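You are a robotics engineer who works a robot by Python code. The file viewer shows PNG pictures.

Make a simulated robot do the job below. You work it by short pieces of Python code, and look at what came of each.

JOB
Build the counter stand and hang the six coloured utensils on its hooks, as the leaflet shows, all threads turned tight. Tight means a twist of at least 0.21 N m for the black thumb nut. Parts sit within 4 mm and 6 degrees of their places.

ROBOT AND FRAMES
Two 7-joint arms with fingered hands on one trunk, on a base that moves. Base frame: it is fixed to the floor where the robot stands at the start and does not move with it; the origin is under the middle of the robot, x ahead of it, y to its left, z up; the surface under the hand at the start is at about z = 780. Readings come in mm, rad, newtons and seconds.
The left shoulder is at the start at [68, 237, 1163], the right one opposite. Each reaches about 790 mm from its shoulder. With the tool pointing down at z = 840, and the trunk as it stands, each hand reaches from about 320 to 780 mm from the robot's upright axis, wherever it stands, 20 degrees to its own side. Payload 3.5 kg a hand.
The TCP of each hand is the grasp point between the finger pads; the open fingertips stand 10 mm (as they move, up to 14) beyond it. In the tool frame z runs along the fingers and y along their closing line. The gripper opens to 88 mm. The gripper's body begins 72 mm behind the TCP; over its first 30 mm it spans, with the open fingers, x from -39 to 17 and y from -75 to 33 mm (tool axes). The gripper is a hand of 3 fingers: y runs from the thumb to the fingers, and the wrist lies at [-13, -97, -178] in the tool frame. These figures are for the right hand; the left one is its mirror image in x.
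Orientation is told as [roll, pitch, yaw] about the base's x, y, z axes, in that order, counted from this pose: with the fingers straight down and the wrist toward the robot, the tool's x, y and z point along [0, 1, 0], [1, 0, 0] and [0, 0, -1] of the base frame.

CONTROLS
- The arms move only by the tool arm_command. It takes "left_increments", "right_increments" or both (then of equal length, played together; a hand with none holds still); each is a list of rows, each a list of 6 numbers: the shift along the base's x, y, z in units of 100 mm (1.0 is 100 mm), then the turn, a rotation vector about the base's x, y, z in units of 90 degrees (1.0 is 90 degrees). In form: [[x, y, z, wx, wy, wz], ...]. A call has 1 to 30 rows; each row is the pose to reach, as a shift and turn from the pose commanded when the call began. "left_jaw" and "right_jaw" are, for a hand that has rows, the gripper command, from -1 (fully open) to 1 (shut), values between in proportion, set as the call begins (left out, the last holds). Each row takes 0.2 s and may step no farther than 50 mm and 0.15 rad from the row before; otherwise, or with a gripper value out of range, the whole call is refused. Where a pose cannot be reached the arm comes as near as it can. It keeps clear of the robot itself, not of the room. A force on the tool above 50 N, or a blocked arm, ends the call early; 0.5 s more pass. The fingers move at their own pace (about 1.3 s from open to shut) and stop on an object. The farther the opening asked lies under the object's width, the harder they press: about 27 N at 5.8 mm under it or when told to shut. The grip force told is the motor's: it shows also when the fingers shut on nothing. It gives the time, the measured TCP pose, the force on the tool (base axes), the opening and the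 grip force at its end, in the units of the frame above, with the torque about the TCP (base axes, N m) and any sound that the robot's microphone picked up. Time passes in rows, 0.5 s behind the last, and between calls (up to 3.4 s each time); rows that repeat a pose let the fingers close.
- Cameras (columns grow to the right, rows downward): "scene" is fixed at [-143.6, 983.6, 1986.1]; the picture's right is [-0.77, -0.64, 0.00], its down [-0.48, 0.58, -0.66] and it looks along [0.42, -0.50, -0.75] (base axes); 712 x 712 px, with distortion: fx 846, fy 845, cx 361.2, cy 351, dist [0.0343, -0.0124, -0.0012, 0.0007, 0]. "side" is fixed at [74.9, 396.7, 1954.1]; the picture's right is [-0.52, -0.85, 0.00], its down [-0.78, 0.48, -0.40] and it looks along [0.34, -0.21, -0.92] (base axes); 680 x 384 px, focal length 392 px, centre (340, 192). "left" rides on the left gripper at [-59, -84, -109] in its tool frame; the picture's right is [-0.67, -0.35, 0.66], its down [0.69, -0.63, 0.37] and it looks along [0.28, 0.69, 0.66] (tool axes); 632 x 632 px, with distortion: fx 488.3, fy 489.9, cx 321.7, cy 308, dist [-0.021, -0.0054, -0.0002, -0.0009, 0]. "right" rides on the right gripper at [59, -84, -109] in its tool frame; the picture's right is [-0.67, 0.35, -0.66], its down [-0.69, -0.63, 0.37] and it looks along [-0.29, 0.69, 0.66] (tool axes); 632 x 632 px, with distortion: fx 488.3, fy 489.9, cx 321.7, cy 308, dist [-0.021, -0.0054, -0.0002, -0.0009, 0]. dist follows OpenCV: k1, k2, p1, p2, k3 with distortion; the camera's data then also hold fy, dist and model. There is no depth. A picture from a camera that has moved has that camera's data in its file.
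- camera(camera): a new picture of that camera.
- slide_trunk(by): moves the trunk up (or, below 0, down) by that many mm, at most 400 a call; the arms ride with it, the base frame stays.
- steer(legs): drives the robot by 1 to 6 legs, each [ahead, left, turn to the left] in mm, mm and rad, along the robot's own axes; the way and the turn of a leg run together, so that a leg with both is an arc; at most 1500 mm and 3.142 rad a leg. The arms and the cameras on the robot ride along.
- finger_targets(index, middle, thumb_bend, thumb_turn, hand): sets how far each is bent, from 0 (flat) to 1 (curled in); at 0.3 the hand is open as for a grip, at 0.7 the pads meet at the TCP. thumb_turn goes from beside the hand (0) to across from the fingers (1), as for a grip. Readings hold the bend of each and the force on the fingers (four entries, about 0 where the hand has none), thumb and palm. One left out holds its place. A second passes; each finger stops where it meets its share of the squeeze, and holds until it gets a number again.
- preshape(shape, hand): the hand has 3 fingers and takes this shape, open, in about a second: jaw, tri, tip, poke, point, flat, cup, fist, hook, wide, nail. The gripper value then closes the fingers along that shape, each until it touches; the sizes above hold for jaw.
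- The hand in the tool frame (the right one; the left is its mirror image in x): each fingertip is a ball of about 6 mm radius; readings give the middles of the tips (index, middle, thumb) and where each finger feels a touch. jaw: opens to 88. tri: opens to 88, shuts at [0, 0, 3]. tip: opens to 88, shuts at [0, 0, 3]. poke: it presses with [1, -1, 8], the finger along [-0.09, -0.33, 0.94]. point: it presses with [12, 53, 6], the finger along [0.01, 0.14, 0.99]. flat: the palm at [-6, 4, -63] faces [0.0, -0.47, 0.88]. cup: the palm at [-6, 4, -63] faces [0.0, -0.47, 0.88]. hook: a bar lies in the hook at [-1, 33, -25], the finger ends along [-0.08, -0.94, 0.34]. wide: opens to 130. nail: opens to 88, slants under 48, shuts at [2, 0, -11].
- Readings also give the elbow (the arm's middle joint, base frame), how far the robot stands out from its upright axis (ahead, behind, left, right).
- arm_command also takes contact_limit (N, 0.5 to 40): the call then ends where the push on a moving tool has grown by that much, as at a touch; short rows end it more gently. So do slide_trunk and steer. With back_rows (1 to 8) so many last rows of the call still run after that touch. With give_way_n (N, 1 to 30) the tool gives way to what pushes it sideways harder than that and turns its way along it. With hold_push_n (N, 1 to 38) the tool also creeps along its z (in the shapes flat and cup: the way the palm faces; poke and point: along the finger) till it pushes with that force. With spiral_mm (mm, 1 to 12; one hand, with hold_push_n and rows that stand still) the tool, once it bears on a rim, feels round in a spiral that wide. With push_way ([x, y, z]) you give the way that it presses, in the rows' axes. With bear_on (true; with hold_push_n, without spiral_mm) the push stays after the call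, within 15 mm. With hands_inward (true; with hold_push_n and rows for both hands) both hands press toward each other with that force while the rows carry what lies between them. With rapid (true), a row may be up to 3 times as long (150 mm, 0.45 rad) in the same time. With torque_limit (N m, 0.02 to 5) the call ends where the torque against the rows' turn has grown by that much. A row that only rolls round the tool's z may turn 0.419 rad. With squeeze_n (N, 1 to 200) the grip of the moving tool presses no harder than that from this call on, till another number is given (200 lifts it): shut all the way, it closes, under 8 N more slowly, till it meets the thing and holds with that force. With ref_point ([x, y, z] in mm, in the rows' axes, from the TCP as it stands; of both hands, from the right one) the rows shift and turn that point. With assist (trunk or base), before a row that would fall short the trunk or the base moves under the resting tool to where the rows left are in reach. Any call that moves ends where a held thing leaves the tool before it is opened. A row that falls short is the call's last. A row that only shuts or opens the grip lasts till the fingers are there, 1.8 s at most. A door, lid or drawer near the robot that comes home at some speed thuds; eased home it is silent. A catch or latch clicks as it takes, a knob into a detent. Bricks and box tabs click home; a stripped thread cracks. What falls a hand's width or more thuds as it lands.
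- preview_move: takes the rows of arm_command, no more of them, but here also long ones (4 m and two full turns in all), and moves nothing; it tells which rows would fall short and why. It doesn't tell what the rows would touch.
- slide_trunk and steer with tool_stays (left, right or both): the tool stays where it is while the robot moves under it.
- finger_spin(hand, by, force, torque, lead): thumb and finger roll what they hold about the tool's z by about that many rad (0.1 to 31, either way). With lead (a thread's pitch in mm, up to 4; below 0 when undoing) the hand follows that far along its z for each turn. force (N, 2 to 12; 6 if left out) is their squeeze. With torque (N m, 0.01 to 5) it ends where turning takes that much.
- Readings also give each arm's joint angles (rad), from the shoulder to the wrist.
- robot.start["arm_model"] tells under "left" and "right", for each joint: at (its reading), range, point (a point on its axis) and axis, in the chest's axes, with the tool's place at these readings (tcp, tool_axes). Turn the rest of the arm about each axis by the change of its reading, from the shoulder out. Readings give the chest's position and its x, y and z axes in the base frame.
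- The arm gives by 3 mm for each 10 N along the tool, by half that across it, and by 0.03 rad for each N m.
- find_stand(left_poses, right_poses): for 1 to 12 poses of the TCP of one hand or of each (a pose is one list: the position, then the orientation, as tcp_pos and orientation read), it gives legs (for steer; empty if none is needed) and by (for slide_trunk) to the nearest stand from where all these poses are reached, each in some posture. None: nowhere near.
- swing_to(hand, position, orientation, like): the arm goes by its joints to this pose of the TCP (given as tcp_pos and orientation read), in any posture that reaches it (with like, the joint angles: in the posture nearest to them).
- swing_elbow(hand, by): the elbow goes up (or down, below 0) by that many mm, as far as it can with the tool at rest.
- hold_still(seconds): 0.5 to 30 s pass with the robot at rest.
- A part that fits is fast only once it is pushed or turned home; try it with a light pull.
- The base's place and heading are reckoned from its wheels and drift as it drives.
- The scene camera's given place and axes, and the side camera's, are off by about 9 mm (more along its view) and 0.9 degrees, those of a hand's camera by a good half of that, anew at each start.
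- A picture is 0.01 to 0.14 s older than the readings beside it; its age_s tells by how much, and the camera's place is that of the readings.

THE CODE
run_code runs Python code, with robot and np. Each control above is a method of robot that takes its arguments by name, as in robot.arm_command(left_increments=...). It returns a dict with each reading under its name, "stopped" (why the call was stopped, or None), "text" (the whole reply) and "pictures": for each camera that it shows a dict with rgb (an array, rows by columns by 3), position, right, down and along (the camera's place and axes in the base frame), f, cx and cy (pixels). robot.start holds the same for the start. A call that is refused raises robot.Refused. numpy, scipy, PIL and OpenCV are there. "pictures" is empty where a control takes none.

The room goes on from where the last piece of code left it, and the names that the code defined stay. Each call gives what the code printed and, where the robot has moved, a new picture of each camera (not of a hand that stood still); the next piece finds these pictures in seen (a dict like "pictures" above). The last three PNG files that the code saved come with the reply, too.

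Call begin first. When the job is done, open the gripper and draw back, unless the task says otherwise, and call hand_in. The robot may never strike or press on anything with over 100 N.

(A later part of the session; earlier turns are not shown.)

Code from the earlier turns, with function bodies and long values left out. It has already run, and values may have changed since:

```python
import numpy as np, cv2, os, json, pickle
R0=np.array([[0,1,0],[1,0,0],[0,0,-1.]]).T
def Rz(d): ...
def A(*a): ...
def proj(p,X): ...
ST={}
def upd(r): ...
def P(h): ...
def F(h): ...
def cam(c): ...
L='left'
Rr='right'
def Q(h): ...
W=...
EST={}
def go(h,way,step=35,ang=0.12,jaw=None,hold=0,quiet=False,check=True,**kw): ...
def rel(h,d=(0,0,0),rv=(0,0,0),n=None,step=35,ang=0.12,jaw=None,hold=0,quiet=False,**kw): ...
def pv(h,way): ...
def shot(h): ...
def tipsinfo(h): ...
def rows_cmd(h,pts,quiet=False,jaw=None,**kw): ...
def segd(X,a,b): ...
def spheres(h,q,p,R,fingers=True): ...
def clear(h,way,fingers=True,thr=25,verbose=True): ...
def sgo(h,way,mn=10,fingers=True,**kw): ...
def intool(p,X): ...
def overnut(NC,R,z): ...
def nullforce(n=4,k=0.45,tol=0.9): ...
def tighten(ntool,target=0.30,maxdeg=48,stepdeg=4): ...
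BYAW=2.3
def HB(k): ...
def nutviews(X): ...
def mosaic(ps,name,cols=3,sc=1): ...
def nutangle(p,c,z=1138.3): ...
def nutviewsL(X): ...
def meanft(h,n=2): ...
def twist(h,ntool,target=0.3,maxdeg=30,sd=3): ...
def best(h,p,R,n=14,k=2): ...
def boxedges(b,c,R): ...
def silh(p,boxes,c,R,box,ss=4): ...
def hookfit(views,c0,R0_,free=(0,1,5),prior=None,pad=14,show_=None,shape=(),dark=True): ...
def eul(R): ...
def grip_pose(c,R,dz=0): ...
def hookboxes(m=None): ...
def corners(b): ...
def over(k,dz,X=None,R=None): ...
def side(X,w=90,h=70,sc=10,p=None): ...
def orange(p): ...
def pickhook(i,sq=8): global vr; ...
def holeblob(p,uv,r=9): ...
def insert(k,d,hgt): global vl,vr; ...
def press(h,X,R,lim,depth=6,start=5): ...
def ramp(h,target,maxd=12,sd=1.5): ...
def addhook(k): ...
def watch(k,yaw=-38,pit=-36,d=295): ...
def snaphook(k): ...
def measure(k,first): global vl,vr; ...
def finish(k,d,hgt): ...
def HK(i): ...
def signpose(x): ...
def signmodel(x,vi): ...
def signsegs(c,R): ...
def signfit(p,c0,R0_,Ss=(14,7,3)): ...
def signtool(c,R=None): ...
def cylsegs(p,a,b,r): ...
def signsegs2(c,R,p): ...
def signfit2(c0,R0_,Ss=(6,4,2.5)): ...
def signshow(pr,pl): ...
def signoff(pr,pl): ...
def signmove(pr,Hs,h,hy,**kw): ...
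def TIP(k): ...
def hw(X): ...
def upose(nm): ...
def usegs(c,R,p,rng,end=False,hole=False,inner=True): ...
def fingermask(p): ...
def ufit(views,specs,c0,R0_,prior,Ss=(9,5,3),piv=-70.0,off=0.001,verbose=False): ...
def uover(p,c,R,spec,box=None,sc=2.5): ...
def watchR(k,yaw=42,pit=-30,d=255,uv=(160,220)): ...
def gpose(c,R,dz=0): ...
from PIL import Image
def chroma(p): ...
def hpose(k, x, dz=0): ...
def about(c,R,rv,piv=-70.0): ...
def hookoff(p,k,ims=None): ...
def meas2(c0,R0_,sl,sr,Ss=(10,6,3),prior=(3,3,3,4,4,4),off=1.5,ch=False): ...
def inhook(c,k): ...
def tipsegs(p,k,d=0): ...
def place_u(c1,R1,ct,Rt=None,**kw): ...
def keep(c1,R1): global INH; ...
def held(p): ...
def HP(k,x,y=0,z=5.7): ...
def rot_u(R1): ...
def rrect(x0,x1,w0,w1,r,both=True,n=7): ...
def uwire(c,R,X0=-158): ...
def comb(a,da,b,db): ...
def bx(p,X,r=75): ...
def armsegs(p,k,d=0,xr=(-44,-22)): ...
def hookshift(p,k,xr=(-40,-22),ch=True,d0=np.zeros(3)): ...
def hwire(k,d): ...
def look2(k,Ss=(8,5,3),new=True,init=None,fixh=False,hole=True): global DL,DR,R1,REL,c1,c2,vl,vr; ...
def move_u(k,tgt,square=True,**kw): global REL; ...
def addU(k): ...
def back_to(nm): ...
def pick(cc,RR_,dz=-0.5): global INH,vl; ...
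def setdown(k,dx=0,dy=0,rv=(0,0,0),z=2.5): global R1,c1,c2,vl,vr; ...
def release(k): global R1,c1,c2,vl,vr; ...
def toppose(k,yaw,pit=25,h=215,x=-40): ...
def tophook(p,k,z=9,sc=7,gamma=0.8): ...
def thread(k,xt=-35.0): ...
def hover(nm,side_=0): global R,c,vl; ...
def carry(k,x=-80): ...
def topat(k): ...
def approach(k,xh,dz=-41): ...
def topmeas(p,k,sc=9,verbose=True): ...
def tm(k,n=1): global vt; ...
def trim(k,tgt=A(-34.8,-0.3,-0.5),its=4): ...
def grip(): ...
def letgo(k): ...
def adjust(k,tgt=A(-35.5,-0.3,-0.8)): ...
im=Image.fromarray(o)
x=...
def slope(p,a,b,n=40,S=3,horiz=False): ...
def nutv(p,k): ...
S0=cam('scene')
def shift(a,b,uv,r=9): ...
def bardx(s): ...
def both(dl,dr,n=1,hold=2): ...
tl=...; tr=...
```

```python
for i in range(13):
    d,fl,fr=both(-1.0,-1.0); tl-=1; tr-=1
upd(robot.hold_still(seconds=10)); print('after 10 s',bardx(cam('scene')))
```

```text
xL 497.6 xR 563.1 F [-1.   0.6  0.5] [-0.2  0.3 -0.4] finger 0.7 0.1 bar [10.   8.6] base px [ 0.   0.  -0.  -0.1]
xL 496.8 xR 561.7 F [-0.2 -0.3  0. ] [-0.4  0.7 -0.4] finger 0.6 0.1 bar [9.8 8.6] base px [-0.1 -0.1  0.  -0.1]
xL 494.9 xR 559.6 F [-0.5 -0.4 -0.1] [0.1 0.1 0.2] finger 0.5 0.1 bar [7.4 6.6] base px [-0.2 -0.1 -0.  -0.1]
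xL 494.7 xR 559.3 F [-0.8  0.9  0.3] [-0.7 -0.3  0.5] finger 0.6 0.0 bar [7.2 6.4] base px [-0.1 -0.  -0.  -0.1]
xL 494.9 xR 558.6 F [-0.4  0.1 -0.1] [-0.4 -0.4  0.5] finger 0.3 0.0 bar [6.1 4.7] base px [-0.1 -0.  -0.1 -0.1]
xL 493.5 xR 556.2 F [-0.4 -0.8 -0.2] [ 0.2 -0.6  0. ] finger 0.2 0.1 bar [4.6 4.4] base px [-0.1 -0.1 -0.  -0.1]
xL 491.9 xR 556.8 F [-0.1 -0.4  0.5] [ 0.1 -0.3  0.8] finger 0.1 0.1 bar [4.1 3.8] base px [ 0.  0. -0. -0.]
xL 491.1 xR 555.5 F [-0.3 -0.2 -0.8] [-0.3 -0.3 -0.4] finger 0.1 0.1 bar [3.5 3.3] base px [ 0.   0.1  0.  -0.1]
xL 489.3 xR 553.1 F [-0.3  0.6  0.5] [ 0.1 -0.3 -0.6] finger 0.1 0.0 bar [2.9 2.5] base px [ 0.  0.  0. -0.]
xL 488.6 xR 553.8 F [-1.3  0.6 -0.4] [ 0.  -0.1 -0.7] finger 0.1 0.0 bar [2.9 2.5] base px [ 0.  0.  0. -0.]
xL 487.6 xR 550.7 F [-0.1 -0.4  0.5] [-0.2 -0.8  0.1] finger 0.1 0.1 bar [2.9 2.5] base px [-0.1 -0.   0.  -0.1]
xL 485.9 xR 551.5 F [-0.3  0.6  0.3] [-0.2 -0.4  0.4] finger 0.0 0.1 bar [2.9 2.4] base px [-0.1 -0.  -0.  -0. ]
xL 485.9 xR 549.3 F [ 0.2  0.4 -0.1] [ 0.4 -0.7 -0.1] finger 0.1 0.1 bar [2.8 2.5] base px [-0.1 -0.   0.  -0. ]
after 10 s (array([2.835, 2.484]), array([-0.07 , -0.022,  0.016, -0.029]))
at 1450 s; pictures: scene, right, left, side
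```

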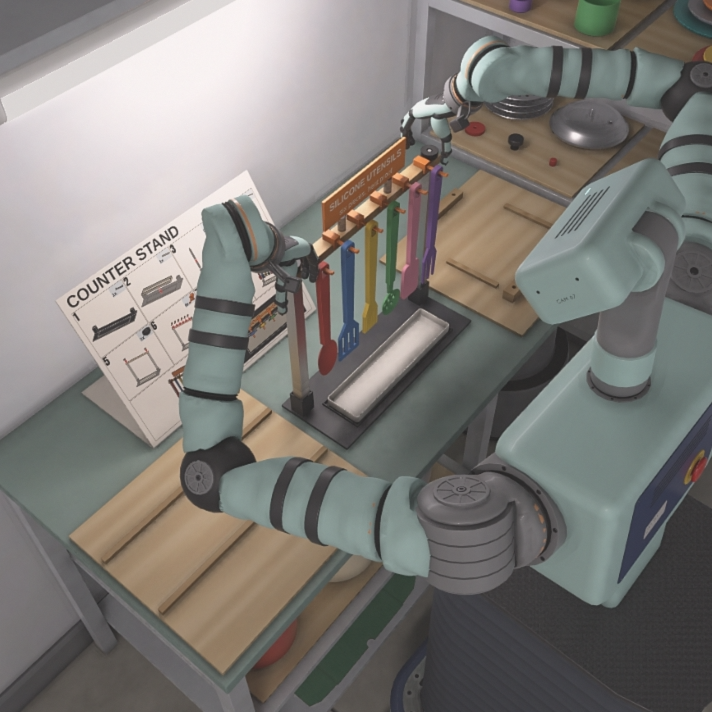

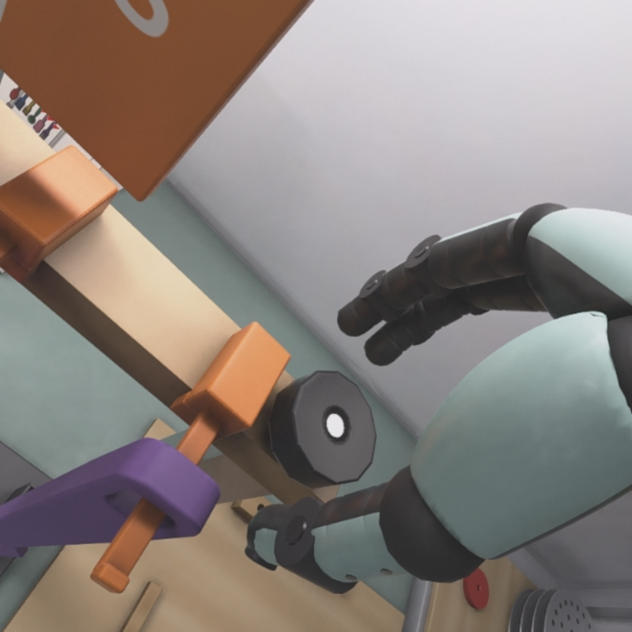

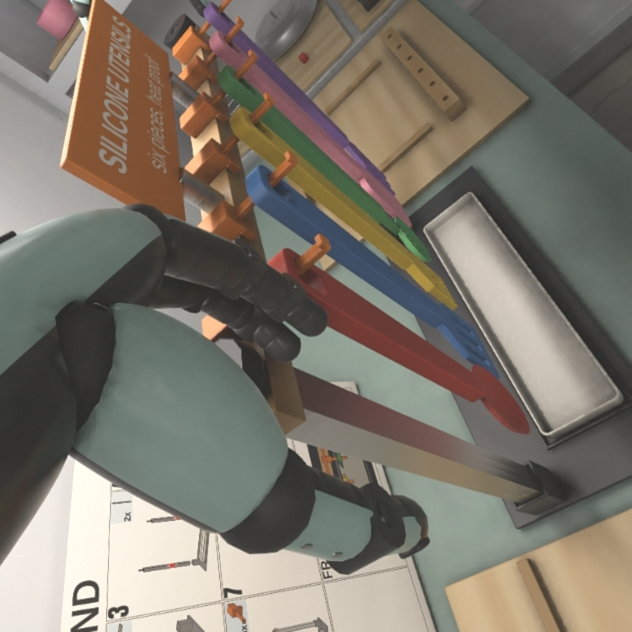

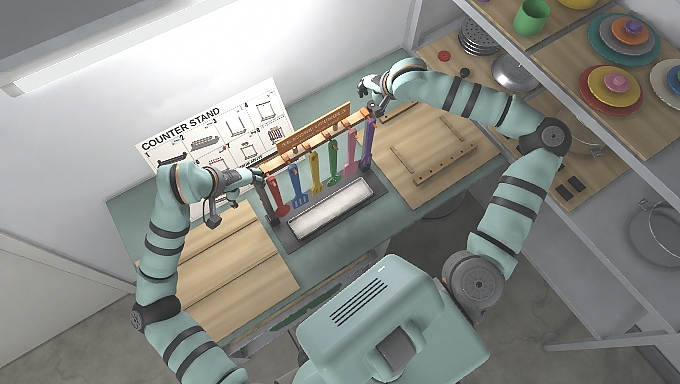

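```python
d,fl,fr=both(7,6,n=7); tl+=7; tr+=6
for i in range(14):
    d,fl,fr=both(1.0,1.0); tl+=1; tr+=1
    if max(fl,fr)>1.6 or d.mean()>12.9: break
print(tl,tr)
```

```text
xL 492.2 xR 556.9 F [-0.2  0.   0.6] [-0.5 -0.2  0.6] finger 0.2 0.1 bar [4.2 4. ] base px [ 0.  0.  0. -0.]
xL 492.8 xR 557.3 F [-0.1 -0.6 -0.1] [-0.9  0.3 -0.6] finger 0.2 0.1 bar [6.  4.5] base px [-0.  -0.  -0.  -0.1]
xL 494.9 xR 557.3 F [-0.3  0.  -0.1] [ 0.   0.3 -0.5] finger 0.5 0.1 bar [6.6 5.1] base px [-0.1 -0.  -0.  -0.1]
xL 495.9 xR 560.0 F [-0.8  1.3  0.3] [-0.1 -0.4  0.1] finger 0.6 0.1 bar [7.6 6.8] base px [-0.1 -0.1 -0.1 -0.1]
xL 496.4 xR 562.6 F [ 0.2 -0.6  0.3] [-0.4 -0.4 -0.7] finger 0.8 0.1 bar [7.8 7.6] base px [-0. -0. -0. -0.]
xL 497.0 xR 563.1 F [-1.1 -0.2  0.9] [-0.6 -0.3  0.1] finger 0.9 0.1 bar [9.8 8.6] base px [ 0.   0.  -0.  -0.1]
xL 498.3 xR 563.5 F [-0.4 -0.4 -0.4] [ 0.3  0.4 -0.5] finger 1.0 0.2 bar [10.3  8.6] base px [ 0.1  0.  -0.  -0.1]
xL 498.7 xR 562.7 F [-1.1  0.2  0.4] [ 0.9 -0.1  0. ] finger 1.0 0.1 bar [10.4  9.1] base px [ 0.1  0.   0.  -0.1]
xL 500.6 xR 563.6 F [-1.3 -0.4  0.5] [ 1.  -1.1 -0.3] finger 1.3 0.1 bar [11.5 11. ] base px [ 0.   0.1  0.  -0.1]
xL 501.8 xR 563.8 F [-2.9  0.   1.2] [0.3 0.6 0.3] finger 2.6 0.1 bar [11.7 11.5] base px [ 0.1  0.1 -0.  -0.1]
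17 16
at 1459 s; pictures: scene, right, left, side
```

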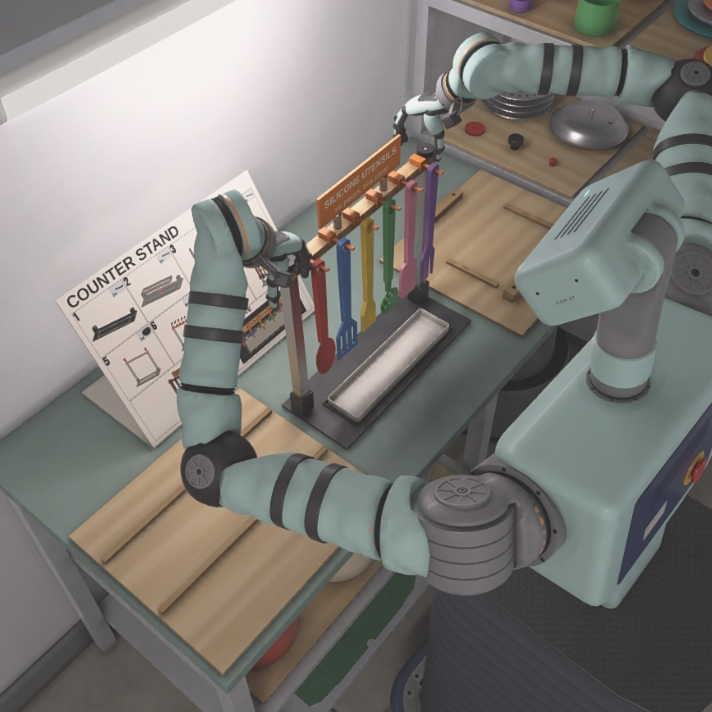

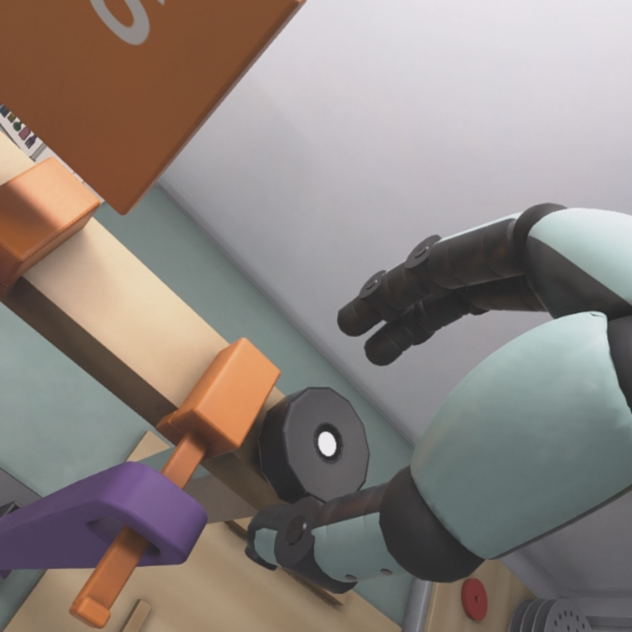

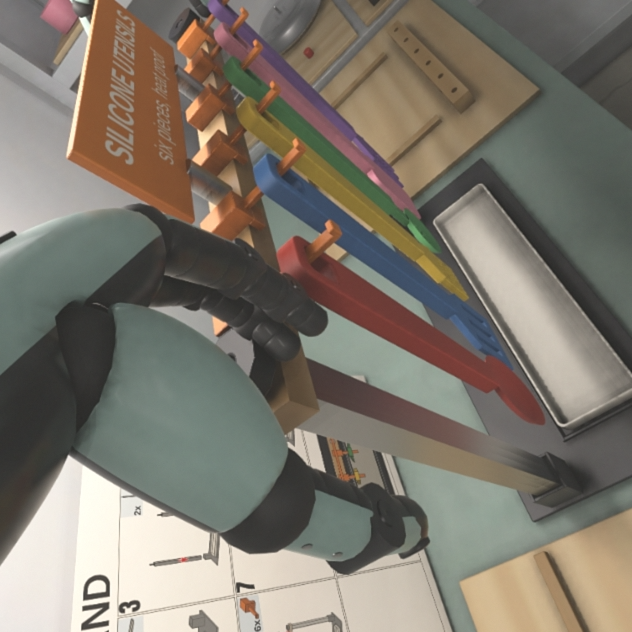

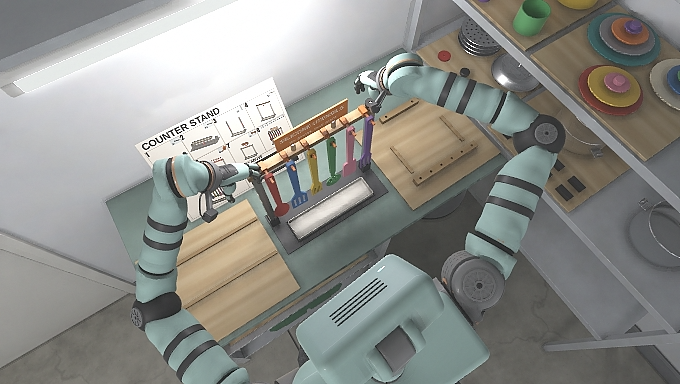

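```python
import inspect
for i in range(9):
    d,fl,fr=both(-1.0,-1.0)
    print(i,d,fl,fr)
```

```text
xL 499.0 xR 564.5 F [-2.  -1.3  0.9] [-0.2  1.3 -1.1] finger 1.8 0.0 bar [11.5 11.1] base px [ 0.   0.1 -0.  -0.1]
0 [11.461 11.052] 1.8 0.0
xL 499.4 xR 564.7 F [-1.6 -0.7  0.4] [0.4 0.5 0.3] finger 1.1 0.1 bar [11.3 10.8] base px [ 0.1  0.1 -0.  -0.1]
1 [11.347 10.792] 1.1 0.1
xL 498.9 xR 562.3 F [-1.4  0.   0.5] [ 0.  -0.2  0.4] finger 0.8 0.0 bar [10.8 10.3] base px [ 0.1  0.1 -0.  -0.1]
2 [10.82  10.295] 0.8 0.0
xL 498.7 xR 561.6 F [-1.2 -0.7 -0.1] [-0.7 -0.2  0.3] finger 0.5 0.1 bar [10.3  8.9] base px [-0.1 -0.1 -0.  -0.1]
3 [10.26   8.903] 0.5 0.1
xL 497.2 xR 560.1 F [-1.2 -0.3  0.4] [-0.5 -0.2 -0.2] finger 0.5 0.1 bar [8.3 8.2] base px [ 0.  -0.  -0.  -0.1]
4 [8.309 8.2  ] 0.5 0.1
xL 496.1 xR 559.4 F [-1.   0.7 -0.1] [ 0.5 -0.7  0.2] finger 0.5 0.1 bar [7.7 7.4] base px [-0.1 -0.1 -0.  -0.1]
5 [7.651 7.43 ] 0.5 0.1
xL 495.5 xR 558.8 F [-2.   1.6  1. ] [-0.4  0.7 -0.4] finger 0.5 0.0 bar [6.5 5.1] base px [-0.1 -0.  -0.  -0.1]
6 [6.51  5.089] 0.5 0.0
xL 494.7 xR 555.7 F [-0.5  0.   0.3] [0.2 0.5 0.9] finger 0.6 0.1 bar [6.6 5. ] base px [-0.  -0.  -0.  -0.1]
7 [6.563 5.031] 0.6 0.1
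xL 493.1 xR 554.8 F [0.1 0.1 0.2] [-0.1 -0.2  0.8] finger 0.3 0.1 bar [4.9 4.6] base px [-0. -0. -0. -0.]
8 [4.911 4.6  ] 0.3 0.1
at 1466 s; pictures: scene, right, left, side
```

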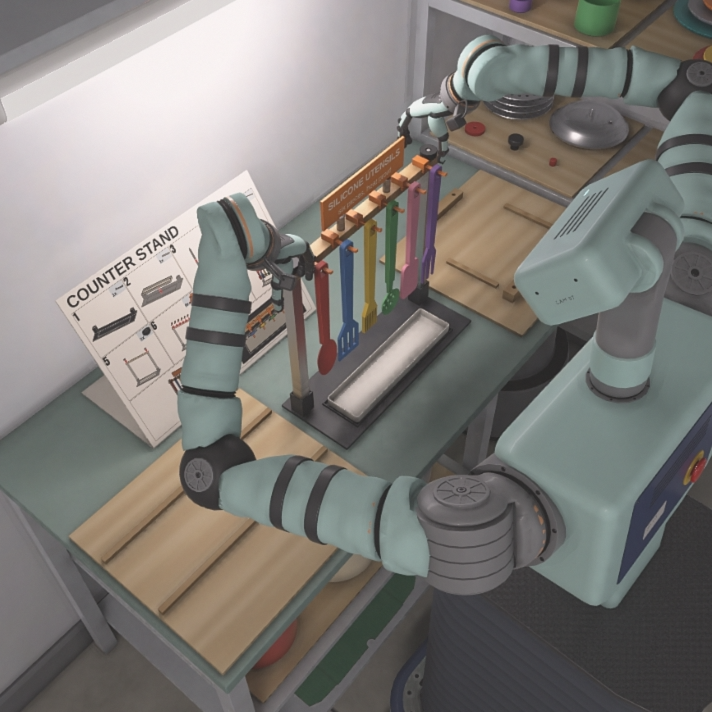

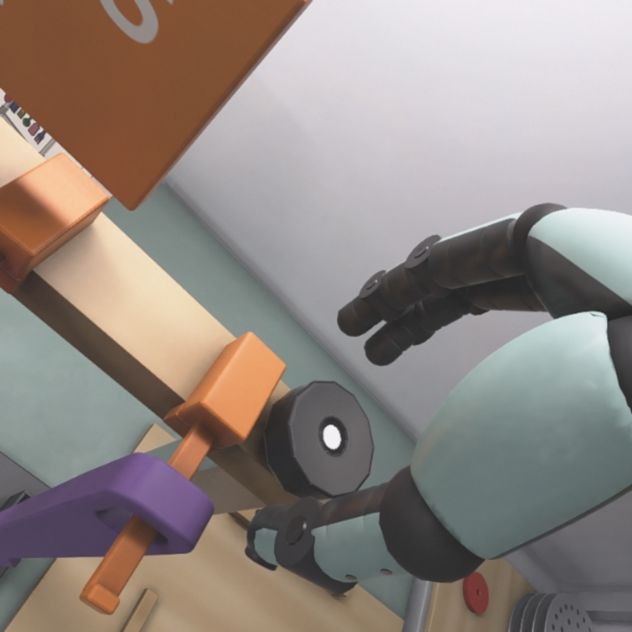

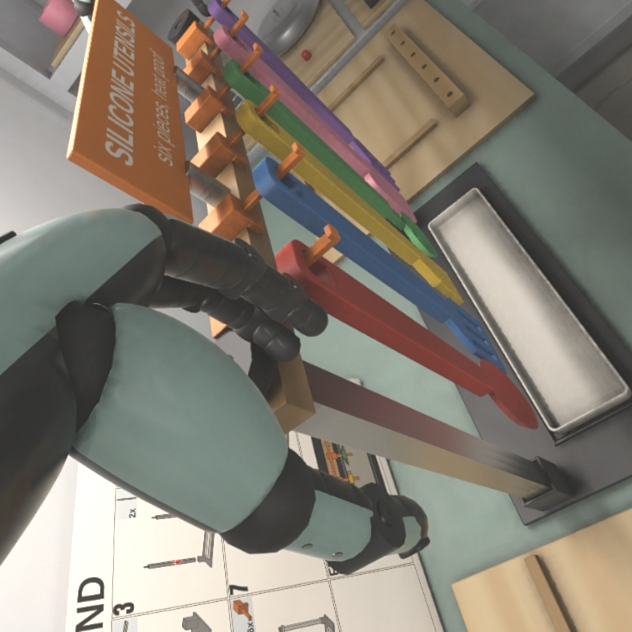

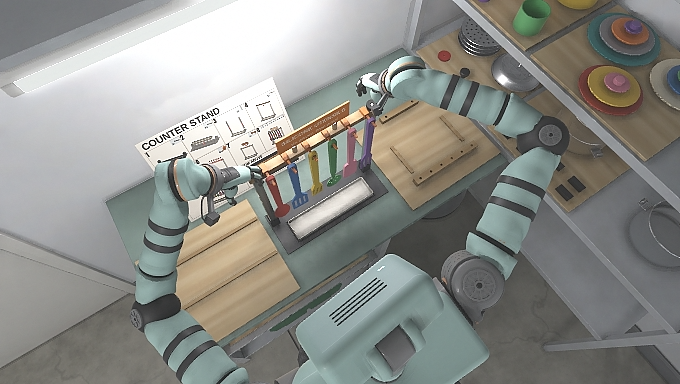

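```python
for i in range(8):
    d,fl,fr=both(-1.0,-1.0)
robot.hold_still(seconds=10)
print(bardx(cam('scene')))
```

```text
xL 492.1 xR 555.5 F [-0.1  0.1 -0.5] [ 0.5  0.9 -0.4] finger 0.2 0.1 bar [4.4 4.2] base px [-0.   0.  -0.  -0.1]
xL 491.1 xR 554.3 F [0.  0.8 0.2] [-0.3 -0.2  0. ] finger 0.1 0.0 bar [3.9 3.8] base px [-0.  0. -0. -0.]
xL 490.5 xR 552.5 F [ 0.6 -0.1  0.6] [-0.6  0.4  0.3] finger 0.1 0.1 bar [3.9 3.8] base px [-0.  -0.  -0.  -0.1]
xL 488.7 xR 551.7 F [ 0.8 -0.6 -0.2] [0.2 0.5 0.3] finger 0.1 0.1 bar [3.8 3.8] base px [-0.1 -0.1 -0.  -0.1]
xL 487.2 xR 551.0 F [-0.2 -0.6  0. ] [-0.6  0.  -0.5] finger 0.1 0.1 bar [3.8 3.8] base px [-0.1 -0.1 -0.  -0.1]
xL 487.2 xR 550.9 F [-0.5  0.1 -0.1] [-0.7  0.   0.1] finger 0.0 0.1 bar [3.8 3.8] base px [-0.  0.  0. -0.]
xL 486.0 xR 549.7 F [ 0.1  0.3 -0.1] [-0.3  0.  -0.9] finger 0.1 0.0 bar [3.8 3.8] base px [-0.  -0.   0.  -0.1]
xL 485.3 xR 549.2 F [-0.3 -0.1 -0.3] [-0.2  0.1  0.7] finger 0.1 0.1 bar [3.8 3.8] base px [-0.1 -0.1 -0.  -0.1]
(array([3.842, 3.82 ]), array([-0.021, -0.   ,  0.005, -0.058]))
at 1482 s; pictures: scene, right, left, side
```

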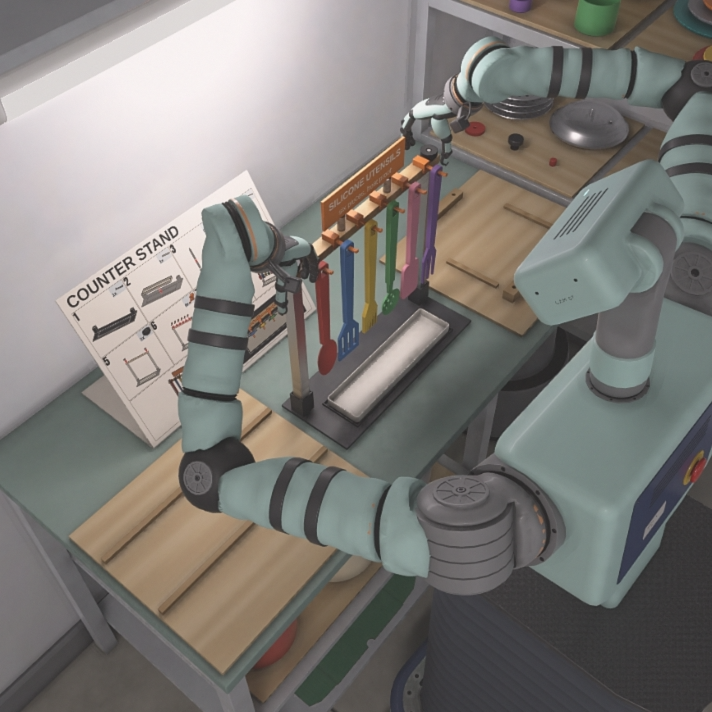

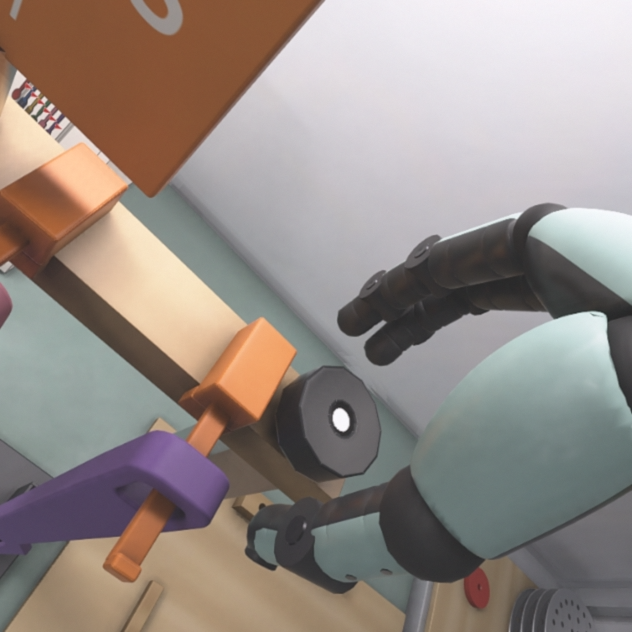

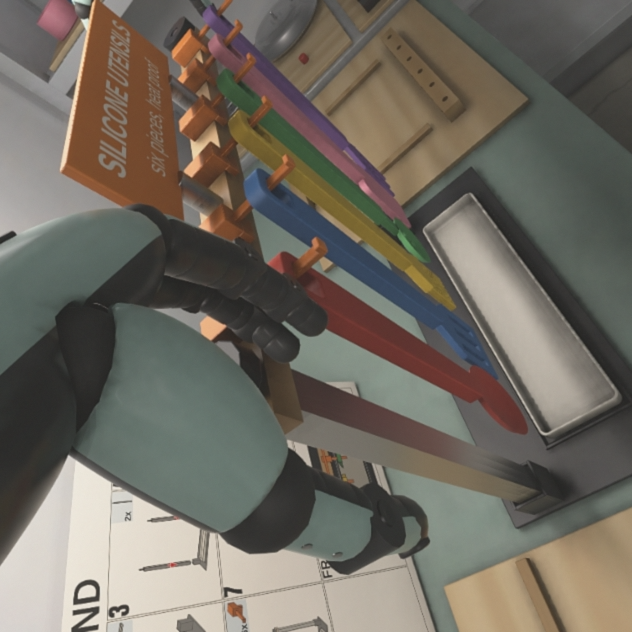

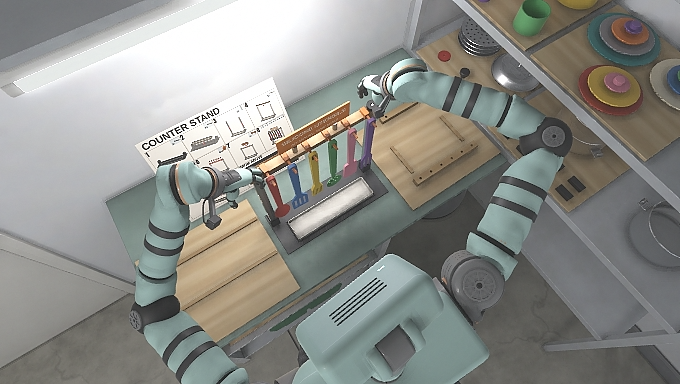

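```python
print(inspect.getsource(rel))
for h in (L,Rr):
    print(h,P(h).round(1),Q(h).round(2))
    try: tipsinfo(h)
    except Exception as e: print(e)
print('left nut',HP(180,0,0,0),'right',HP(-180,0,0,0))
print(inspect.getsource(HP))
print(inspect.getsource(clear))
print([k for k in ST.keys()])
```

```text
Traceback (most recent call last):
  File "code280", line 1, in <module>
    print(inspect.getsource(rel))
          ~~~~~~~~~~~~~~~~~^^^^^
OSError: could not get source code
at 1482 s; pictures: none, as the robot has not moved
```

```python
for h in (L,Rr):
    print(h,P(h).round(1),np.round(Q(h),2))
    try: print(tipsinfo(h))
    except Exception as e: print(e)
print('left nut',HP(180,0,0,0),'right',HP(-180,0,0,0))
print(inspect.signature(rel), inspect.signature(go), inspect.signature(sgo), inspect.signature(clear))
for k in ST.keys():
    if k not in('text','pictures'): print(k, ST[k])
```

```text
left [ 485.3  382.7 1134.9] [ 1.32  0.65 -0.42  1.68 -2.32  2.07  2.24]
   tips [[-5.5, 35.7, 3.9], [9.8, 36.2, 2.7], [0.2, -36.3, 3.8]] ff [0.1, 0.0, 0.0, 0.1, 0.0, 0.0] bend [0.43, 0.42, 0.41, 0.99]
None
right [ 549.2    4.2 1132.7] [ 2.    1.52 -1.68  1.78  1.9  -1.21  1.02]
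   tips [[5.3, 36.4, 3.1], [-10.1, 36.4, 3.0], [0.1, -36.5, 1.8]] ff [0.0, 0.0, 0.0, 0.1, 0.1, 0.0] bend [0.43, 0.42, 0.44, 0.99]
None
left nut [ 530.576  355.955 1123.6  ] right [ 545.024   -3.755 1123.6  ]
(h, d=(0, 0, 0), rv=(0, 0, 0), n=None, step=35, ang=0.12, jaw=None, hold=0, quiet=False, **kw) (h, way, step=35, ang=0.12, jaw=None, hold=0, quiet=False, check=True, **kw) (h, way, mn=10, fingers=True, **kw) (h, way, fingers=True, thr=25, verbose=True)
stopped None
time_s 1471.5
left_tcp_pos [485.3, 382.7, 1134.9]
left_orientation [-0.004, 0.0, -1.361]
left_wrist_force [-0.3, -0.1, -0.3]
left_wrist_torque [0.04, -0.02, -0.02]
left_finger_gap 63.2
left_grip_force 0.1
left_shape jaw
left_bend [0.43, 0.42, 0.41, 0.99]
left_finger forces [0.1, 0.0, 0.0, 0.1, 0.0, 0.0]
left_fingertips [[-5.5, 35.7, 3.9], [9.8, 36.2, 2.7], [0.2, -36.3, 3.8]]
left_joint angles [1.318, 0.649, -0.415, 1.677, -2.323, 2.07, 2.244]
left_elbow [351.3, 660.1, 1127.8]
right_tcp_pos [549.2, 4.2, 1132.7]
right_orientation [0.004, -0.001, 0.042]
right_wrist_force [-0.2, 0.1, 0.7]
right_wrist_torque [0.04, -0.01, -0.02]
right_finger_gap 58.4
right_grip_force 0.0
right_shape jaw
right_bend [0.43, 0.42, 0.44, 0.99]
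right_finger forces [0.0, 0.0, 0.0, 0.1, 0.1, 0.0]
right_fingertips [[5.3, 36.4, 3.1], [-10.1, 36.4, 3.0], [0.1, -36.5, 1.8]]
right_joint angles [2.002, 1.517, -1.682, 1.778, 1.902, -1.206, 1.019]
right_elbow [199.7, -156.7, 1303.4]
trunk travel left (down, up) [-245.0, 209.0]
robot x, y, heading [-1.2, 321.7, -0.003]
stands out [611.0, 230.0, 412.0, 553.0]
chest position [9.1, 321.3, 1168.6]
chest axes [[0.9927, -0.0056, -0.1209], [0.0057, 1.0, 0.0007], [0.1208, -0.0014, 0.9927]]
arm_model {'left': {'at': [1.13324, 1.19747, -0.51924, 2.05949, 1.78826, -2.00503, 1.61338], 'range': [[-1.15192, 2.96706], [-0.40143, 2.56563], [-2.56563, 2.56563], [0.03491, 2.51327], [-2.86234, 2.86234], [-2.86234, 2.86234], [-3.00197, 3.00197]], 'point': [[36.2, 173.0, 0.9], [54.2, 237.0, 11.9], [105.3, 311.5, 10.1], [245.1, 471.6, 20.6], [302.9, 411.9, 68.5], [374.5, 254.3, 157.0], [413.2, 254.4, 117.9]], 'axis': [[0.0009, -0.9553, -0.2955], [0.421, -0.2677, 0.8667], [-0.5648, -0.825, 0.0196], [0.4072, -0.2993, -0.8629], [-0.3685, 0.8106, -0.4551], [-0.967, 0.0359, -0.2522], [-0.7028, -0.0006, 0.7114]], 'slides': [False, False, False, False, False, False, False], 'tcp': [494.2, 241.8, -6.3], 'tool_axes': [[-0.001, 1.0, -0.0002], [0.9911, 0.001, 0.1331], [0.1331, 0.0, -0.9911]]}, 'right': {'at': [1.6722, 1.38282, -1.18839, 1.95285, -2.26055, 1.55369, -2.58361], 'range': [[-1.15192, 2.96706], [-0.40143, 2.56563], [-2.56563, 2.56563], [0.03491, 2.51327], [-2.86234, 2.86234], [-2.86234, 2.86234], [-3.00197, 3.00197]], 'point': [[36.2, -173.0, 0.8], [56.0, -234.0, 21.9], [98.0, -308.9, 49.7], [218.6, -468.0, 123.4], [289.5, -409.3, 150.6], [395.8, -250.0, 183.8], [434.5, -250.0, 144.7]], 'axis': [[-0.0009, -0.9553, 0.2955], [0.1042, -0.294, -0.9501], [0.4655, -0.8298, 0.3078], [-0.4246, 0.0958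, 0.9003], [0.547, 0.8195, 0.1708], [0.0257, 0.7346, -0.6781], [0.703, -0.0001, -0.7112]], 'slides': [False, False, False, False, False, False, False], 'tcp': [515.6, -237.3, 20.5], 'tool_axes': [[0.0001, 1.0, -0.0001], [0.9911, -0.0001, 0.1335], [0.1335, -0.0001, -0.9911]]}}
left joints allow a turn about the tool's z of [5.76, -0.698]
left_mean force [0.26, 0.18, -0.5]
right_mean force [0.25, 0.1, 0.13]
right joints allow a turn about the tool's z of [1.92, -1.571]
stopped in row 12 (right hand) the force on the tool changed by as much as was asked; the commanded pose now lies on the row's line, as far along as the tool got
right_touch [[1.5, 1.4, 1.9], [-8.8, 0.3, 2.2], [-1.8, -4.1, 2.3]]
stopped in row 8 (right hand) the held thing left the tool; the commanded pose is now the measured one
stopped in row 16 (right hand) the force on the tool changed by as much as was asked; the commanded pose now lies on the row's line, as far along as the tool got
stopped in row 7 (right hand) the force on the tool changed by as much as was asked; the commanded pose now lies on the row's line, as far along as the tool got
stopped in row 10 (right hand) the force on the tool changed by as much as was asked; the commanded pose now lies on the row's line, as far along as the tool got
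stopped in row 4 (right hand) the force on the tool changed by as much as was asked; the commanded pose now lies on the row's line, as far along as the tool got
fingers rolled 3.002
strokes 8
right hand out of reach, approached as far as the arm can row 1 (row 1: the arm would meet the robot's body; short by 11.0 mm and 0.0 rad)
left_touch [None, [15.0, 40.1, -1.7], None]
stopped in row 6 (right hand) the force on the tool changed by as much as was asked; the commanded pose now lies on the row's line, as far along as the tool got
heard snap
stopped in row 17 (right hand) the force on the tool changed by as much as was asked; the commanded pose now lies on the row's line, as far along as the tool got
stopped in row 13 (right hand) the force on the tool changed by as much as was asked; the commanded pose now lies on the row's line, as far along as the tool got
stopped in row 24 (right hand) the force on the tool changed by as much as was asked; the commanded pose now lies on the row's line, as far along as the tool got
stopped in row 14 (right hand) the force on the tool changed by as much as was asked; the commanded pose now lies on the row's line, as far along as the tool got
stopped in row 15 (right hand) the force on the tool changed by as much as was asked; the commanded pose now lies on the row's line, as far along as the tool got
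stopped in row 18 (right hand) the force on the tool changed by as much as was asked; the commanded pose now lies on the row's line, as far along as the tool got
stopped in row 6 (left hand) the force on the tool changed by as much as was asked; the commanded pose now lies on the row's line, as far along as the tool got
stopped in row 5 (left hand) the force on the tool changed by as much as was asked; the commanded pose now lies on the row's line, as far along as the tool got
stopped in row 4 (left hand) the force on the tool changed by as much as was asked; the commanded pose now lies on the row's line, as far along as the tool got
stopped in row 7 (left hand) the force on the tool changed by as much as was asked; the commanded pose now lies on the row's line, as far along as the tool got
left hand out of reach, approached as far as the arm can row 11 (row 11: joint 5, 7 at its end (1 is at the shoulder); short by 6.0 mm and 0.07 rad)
at 1482 s; pictures: none, as the robot has not moved
```

```python
r=rel(Rr,(0,0,60),contact_limit=2)
print(bardx(cam('scene')))
r=rel(L,(-5,10,60),contact_limit=2)
print(bardx(cam('scene')))
```

```text
R t 1484.4 p [ 548.8    5.3 1192.8] est [ 548.6    3.9 1191.6] o [ 0.2 -0.1  2.4] F [ 0.4 -0.1  0.4] T [ 0.01 -0.01  0.01] gap 58.4 gf 0.0 el [ 200. -149. 1321.] 
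(array([3.776, 3.95 ]), array([-0.05 , -0.032,  0.032, -0.065]))
 L t 1487.2 p [ 478.7  392.3 1192.6] est [ 478.7  391.4 1192.7] o [ -0.2   0.  -78. ] F [0.3 0.3 0. ] T [0.03 0.02 0.  ] gap 63.2 gf 0.0 el [ 353.  659. 1172.] 
(array([3.739, 3.963]), array([-0.091, -0.115,  0.037, -0.04 ]))
at 1487 s; pictures: scene, right, left, side
```

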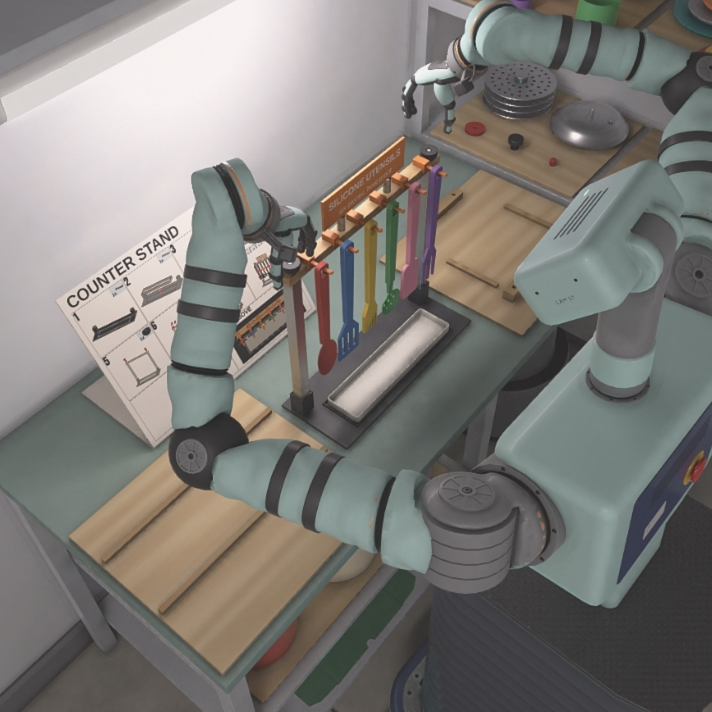

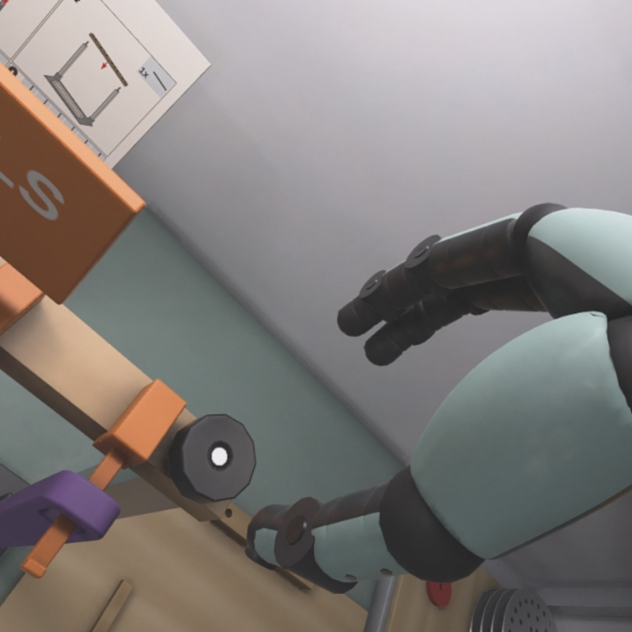

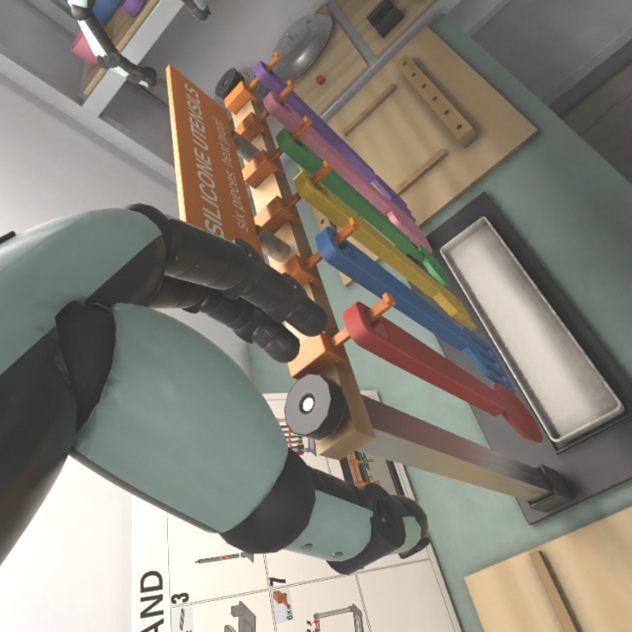

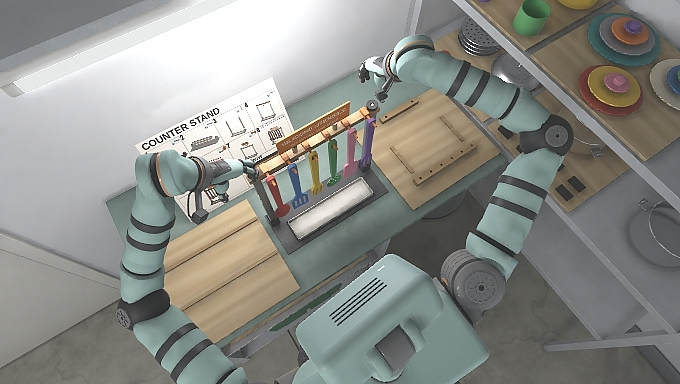

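```python
way=[(A(450,560,1160),Rz(-45)@R0)]
print(clear(L,way)); print(pv(L,way))
```

```text
46
every row is in reach
left fingertips at the last pose, as now bent (base frame): [[473.0, 532.0, 1156.0], [484.0, 542.0, 1157.0], [425.0, 587.0, 1157.0]]
at 1487 s; pictures: scene, side
```

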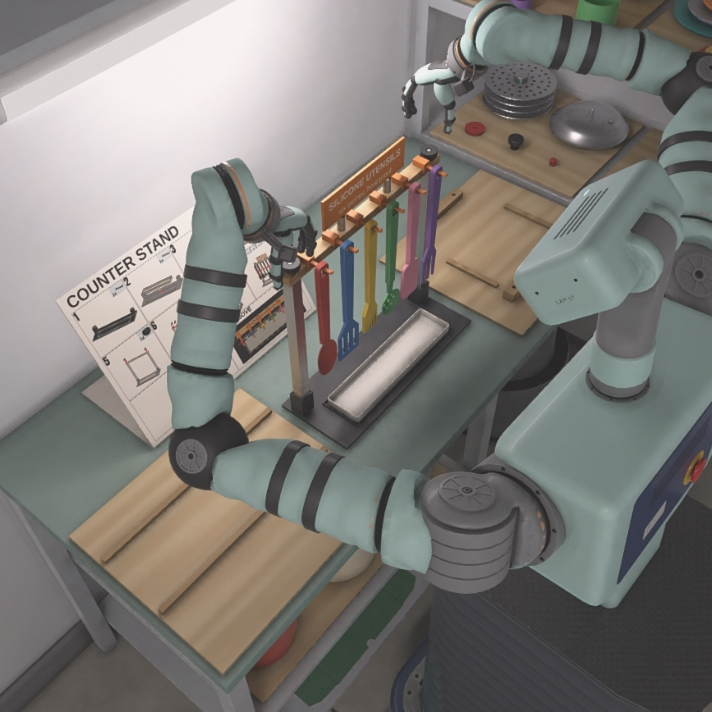

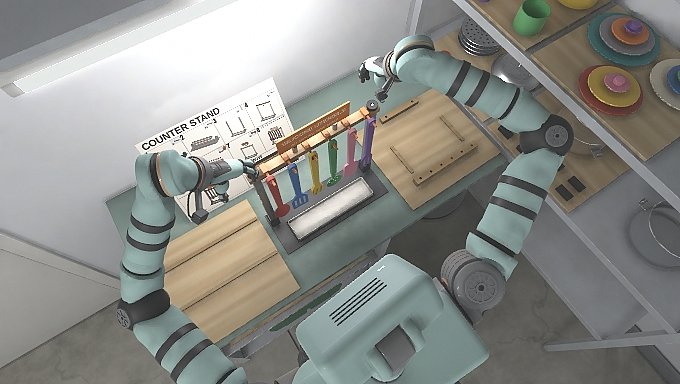

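```python
go(L,[(A(450,560,1185),Rz(-50)@R0)])
rel(Rr,(0,0,50),contact_limit=3)
for k in (-145,-87,-29,29,87,145):
    pw,Rw=toppose(k+15,-40,25,h=235); print(k,pw.round(0))
pw,Rw=toppose(-145+15,-40,25,h=235)
print(clear(Rr,[(pw,Rw)])); pv(Rr,[(pw,Rw)])
```

```text
L t 1488.8 p [ 450.6  559.  1185.6] est [ 450.2  559.8 1185.2] o [  0.   -0.1 -50.1] F [-0.1 -0.4  0.6] T [ 0.01 -0.01 -0.03] gap 63.2 gf 0.0 el [ 270.  779. 1144.] 
 R t 1492.1 p [ 549.5    2.  1241.5] est [ 548.8    3.4 1241.6] o [ 0.2 -0.1  2.4] F [ 0.  -0.8 -0.6] T [ 0.   -0.02  0.03] gap 58.4 gf 0.1 el [ 203. -135. 1338.] 
-145 [ 488.  -20. 1234.]
-87 [ 486.   38. 1234.]
-29 [ 484.   96. 1234.]
29 [ 481.  154. 1234.]
87 [ 479.  212. 1234.]
145 [ 477.  270. 1234.]
65
at 1492 s; pictures: scene, right, left, side
```

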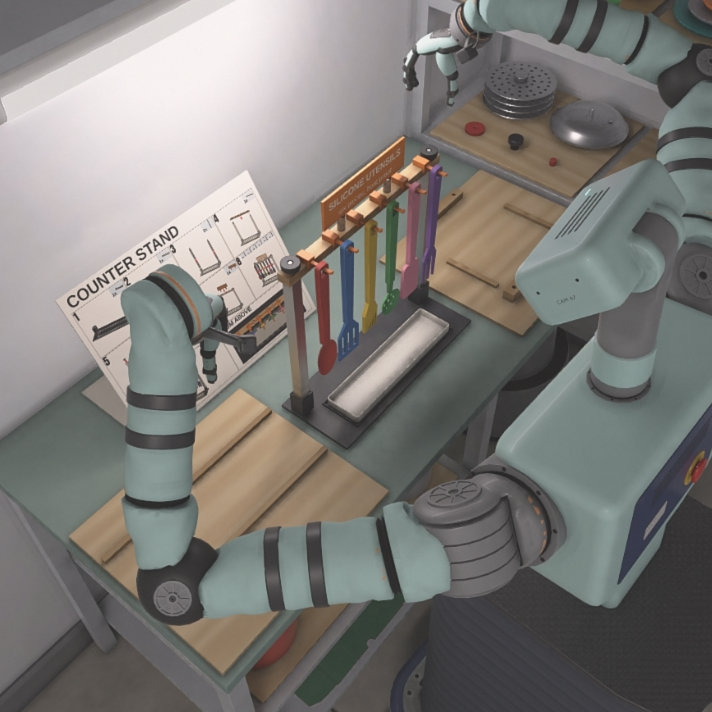

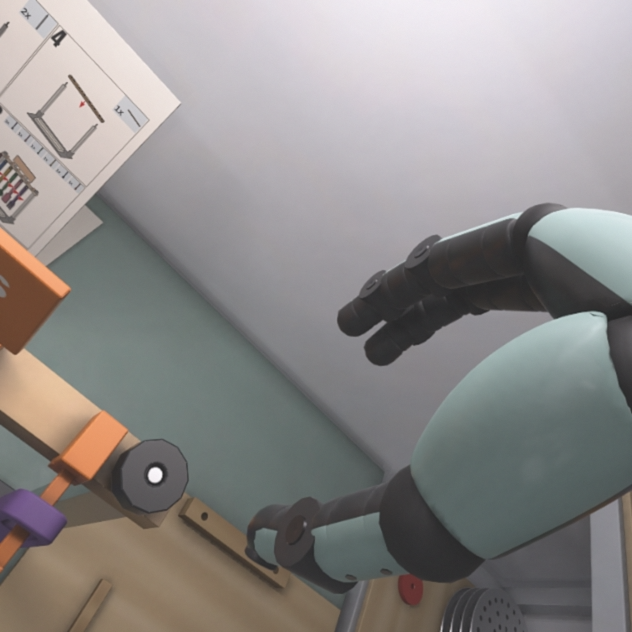

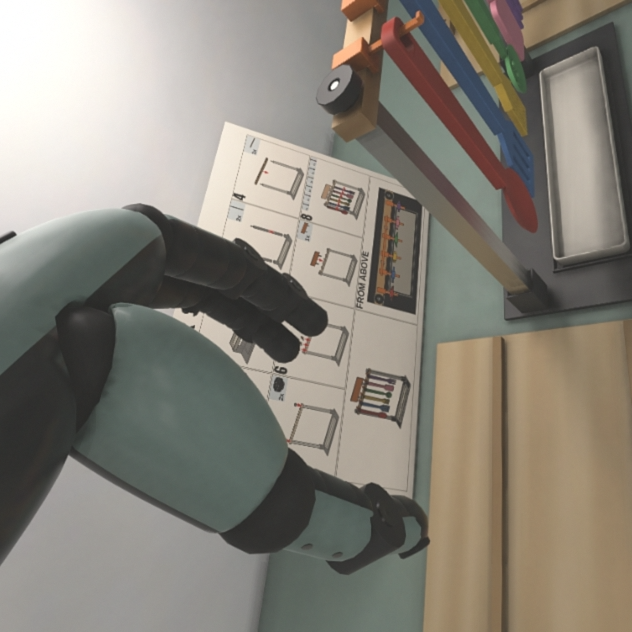

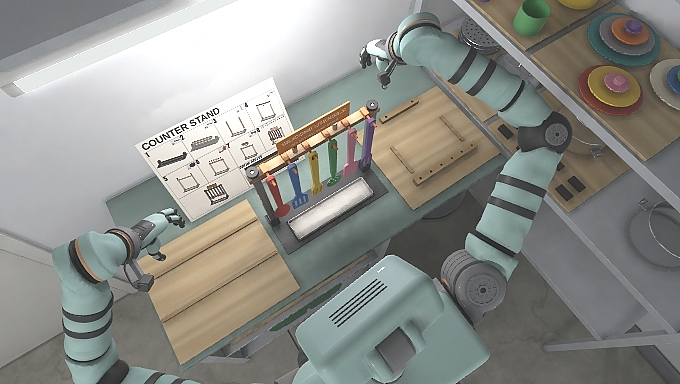

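```python
ims=[];res={}
for k in (-145,-87,-29,29,87,145):
    topat(k)
    try:
        res[k]=tm(k)
    except Exception as e:
        res[k]=str(e)
    print(k,res[k])
    p=shot(Rr)
    ims.append(tophook(p,k,sc=4))
W=sum(i.width for i in ims); im=Image.new('RGB',(W,ims[0].height)); x=0
for i in ims[::-1]: im.paste(i,(x,0)); x+=i.width
im.save('top6.png')
print(bardx(cam('scene')))
```

```text
-145 [-34.875  -0.21   -0.305]
-87 [-33.89   -0.363  -1.989]
   clear right {'sign2': (22, 'tip', [484.0, 96.0, 1234.0])}
Traceback (most recent call last):
  File "code285", line 3, in <module>
    topat(k)
    ~~~~~^^^
  File "code250", line 2, in topat
    pw,Rw=toppose(k+15,-40,25,h=235); sgo(Rr,(pw,Rw),mn=25,quiet=True)
                                      ~~~^^^^^^^^^^^^^^^^^^^^^^^^^^^^^
RuntimeError: too close: 22
at 1495 s; pictures: scene, right, side
```

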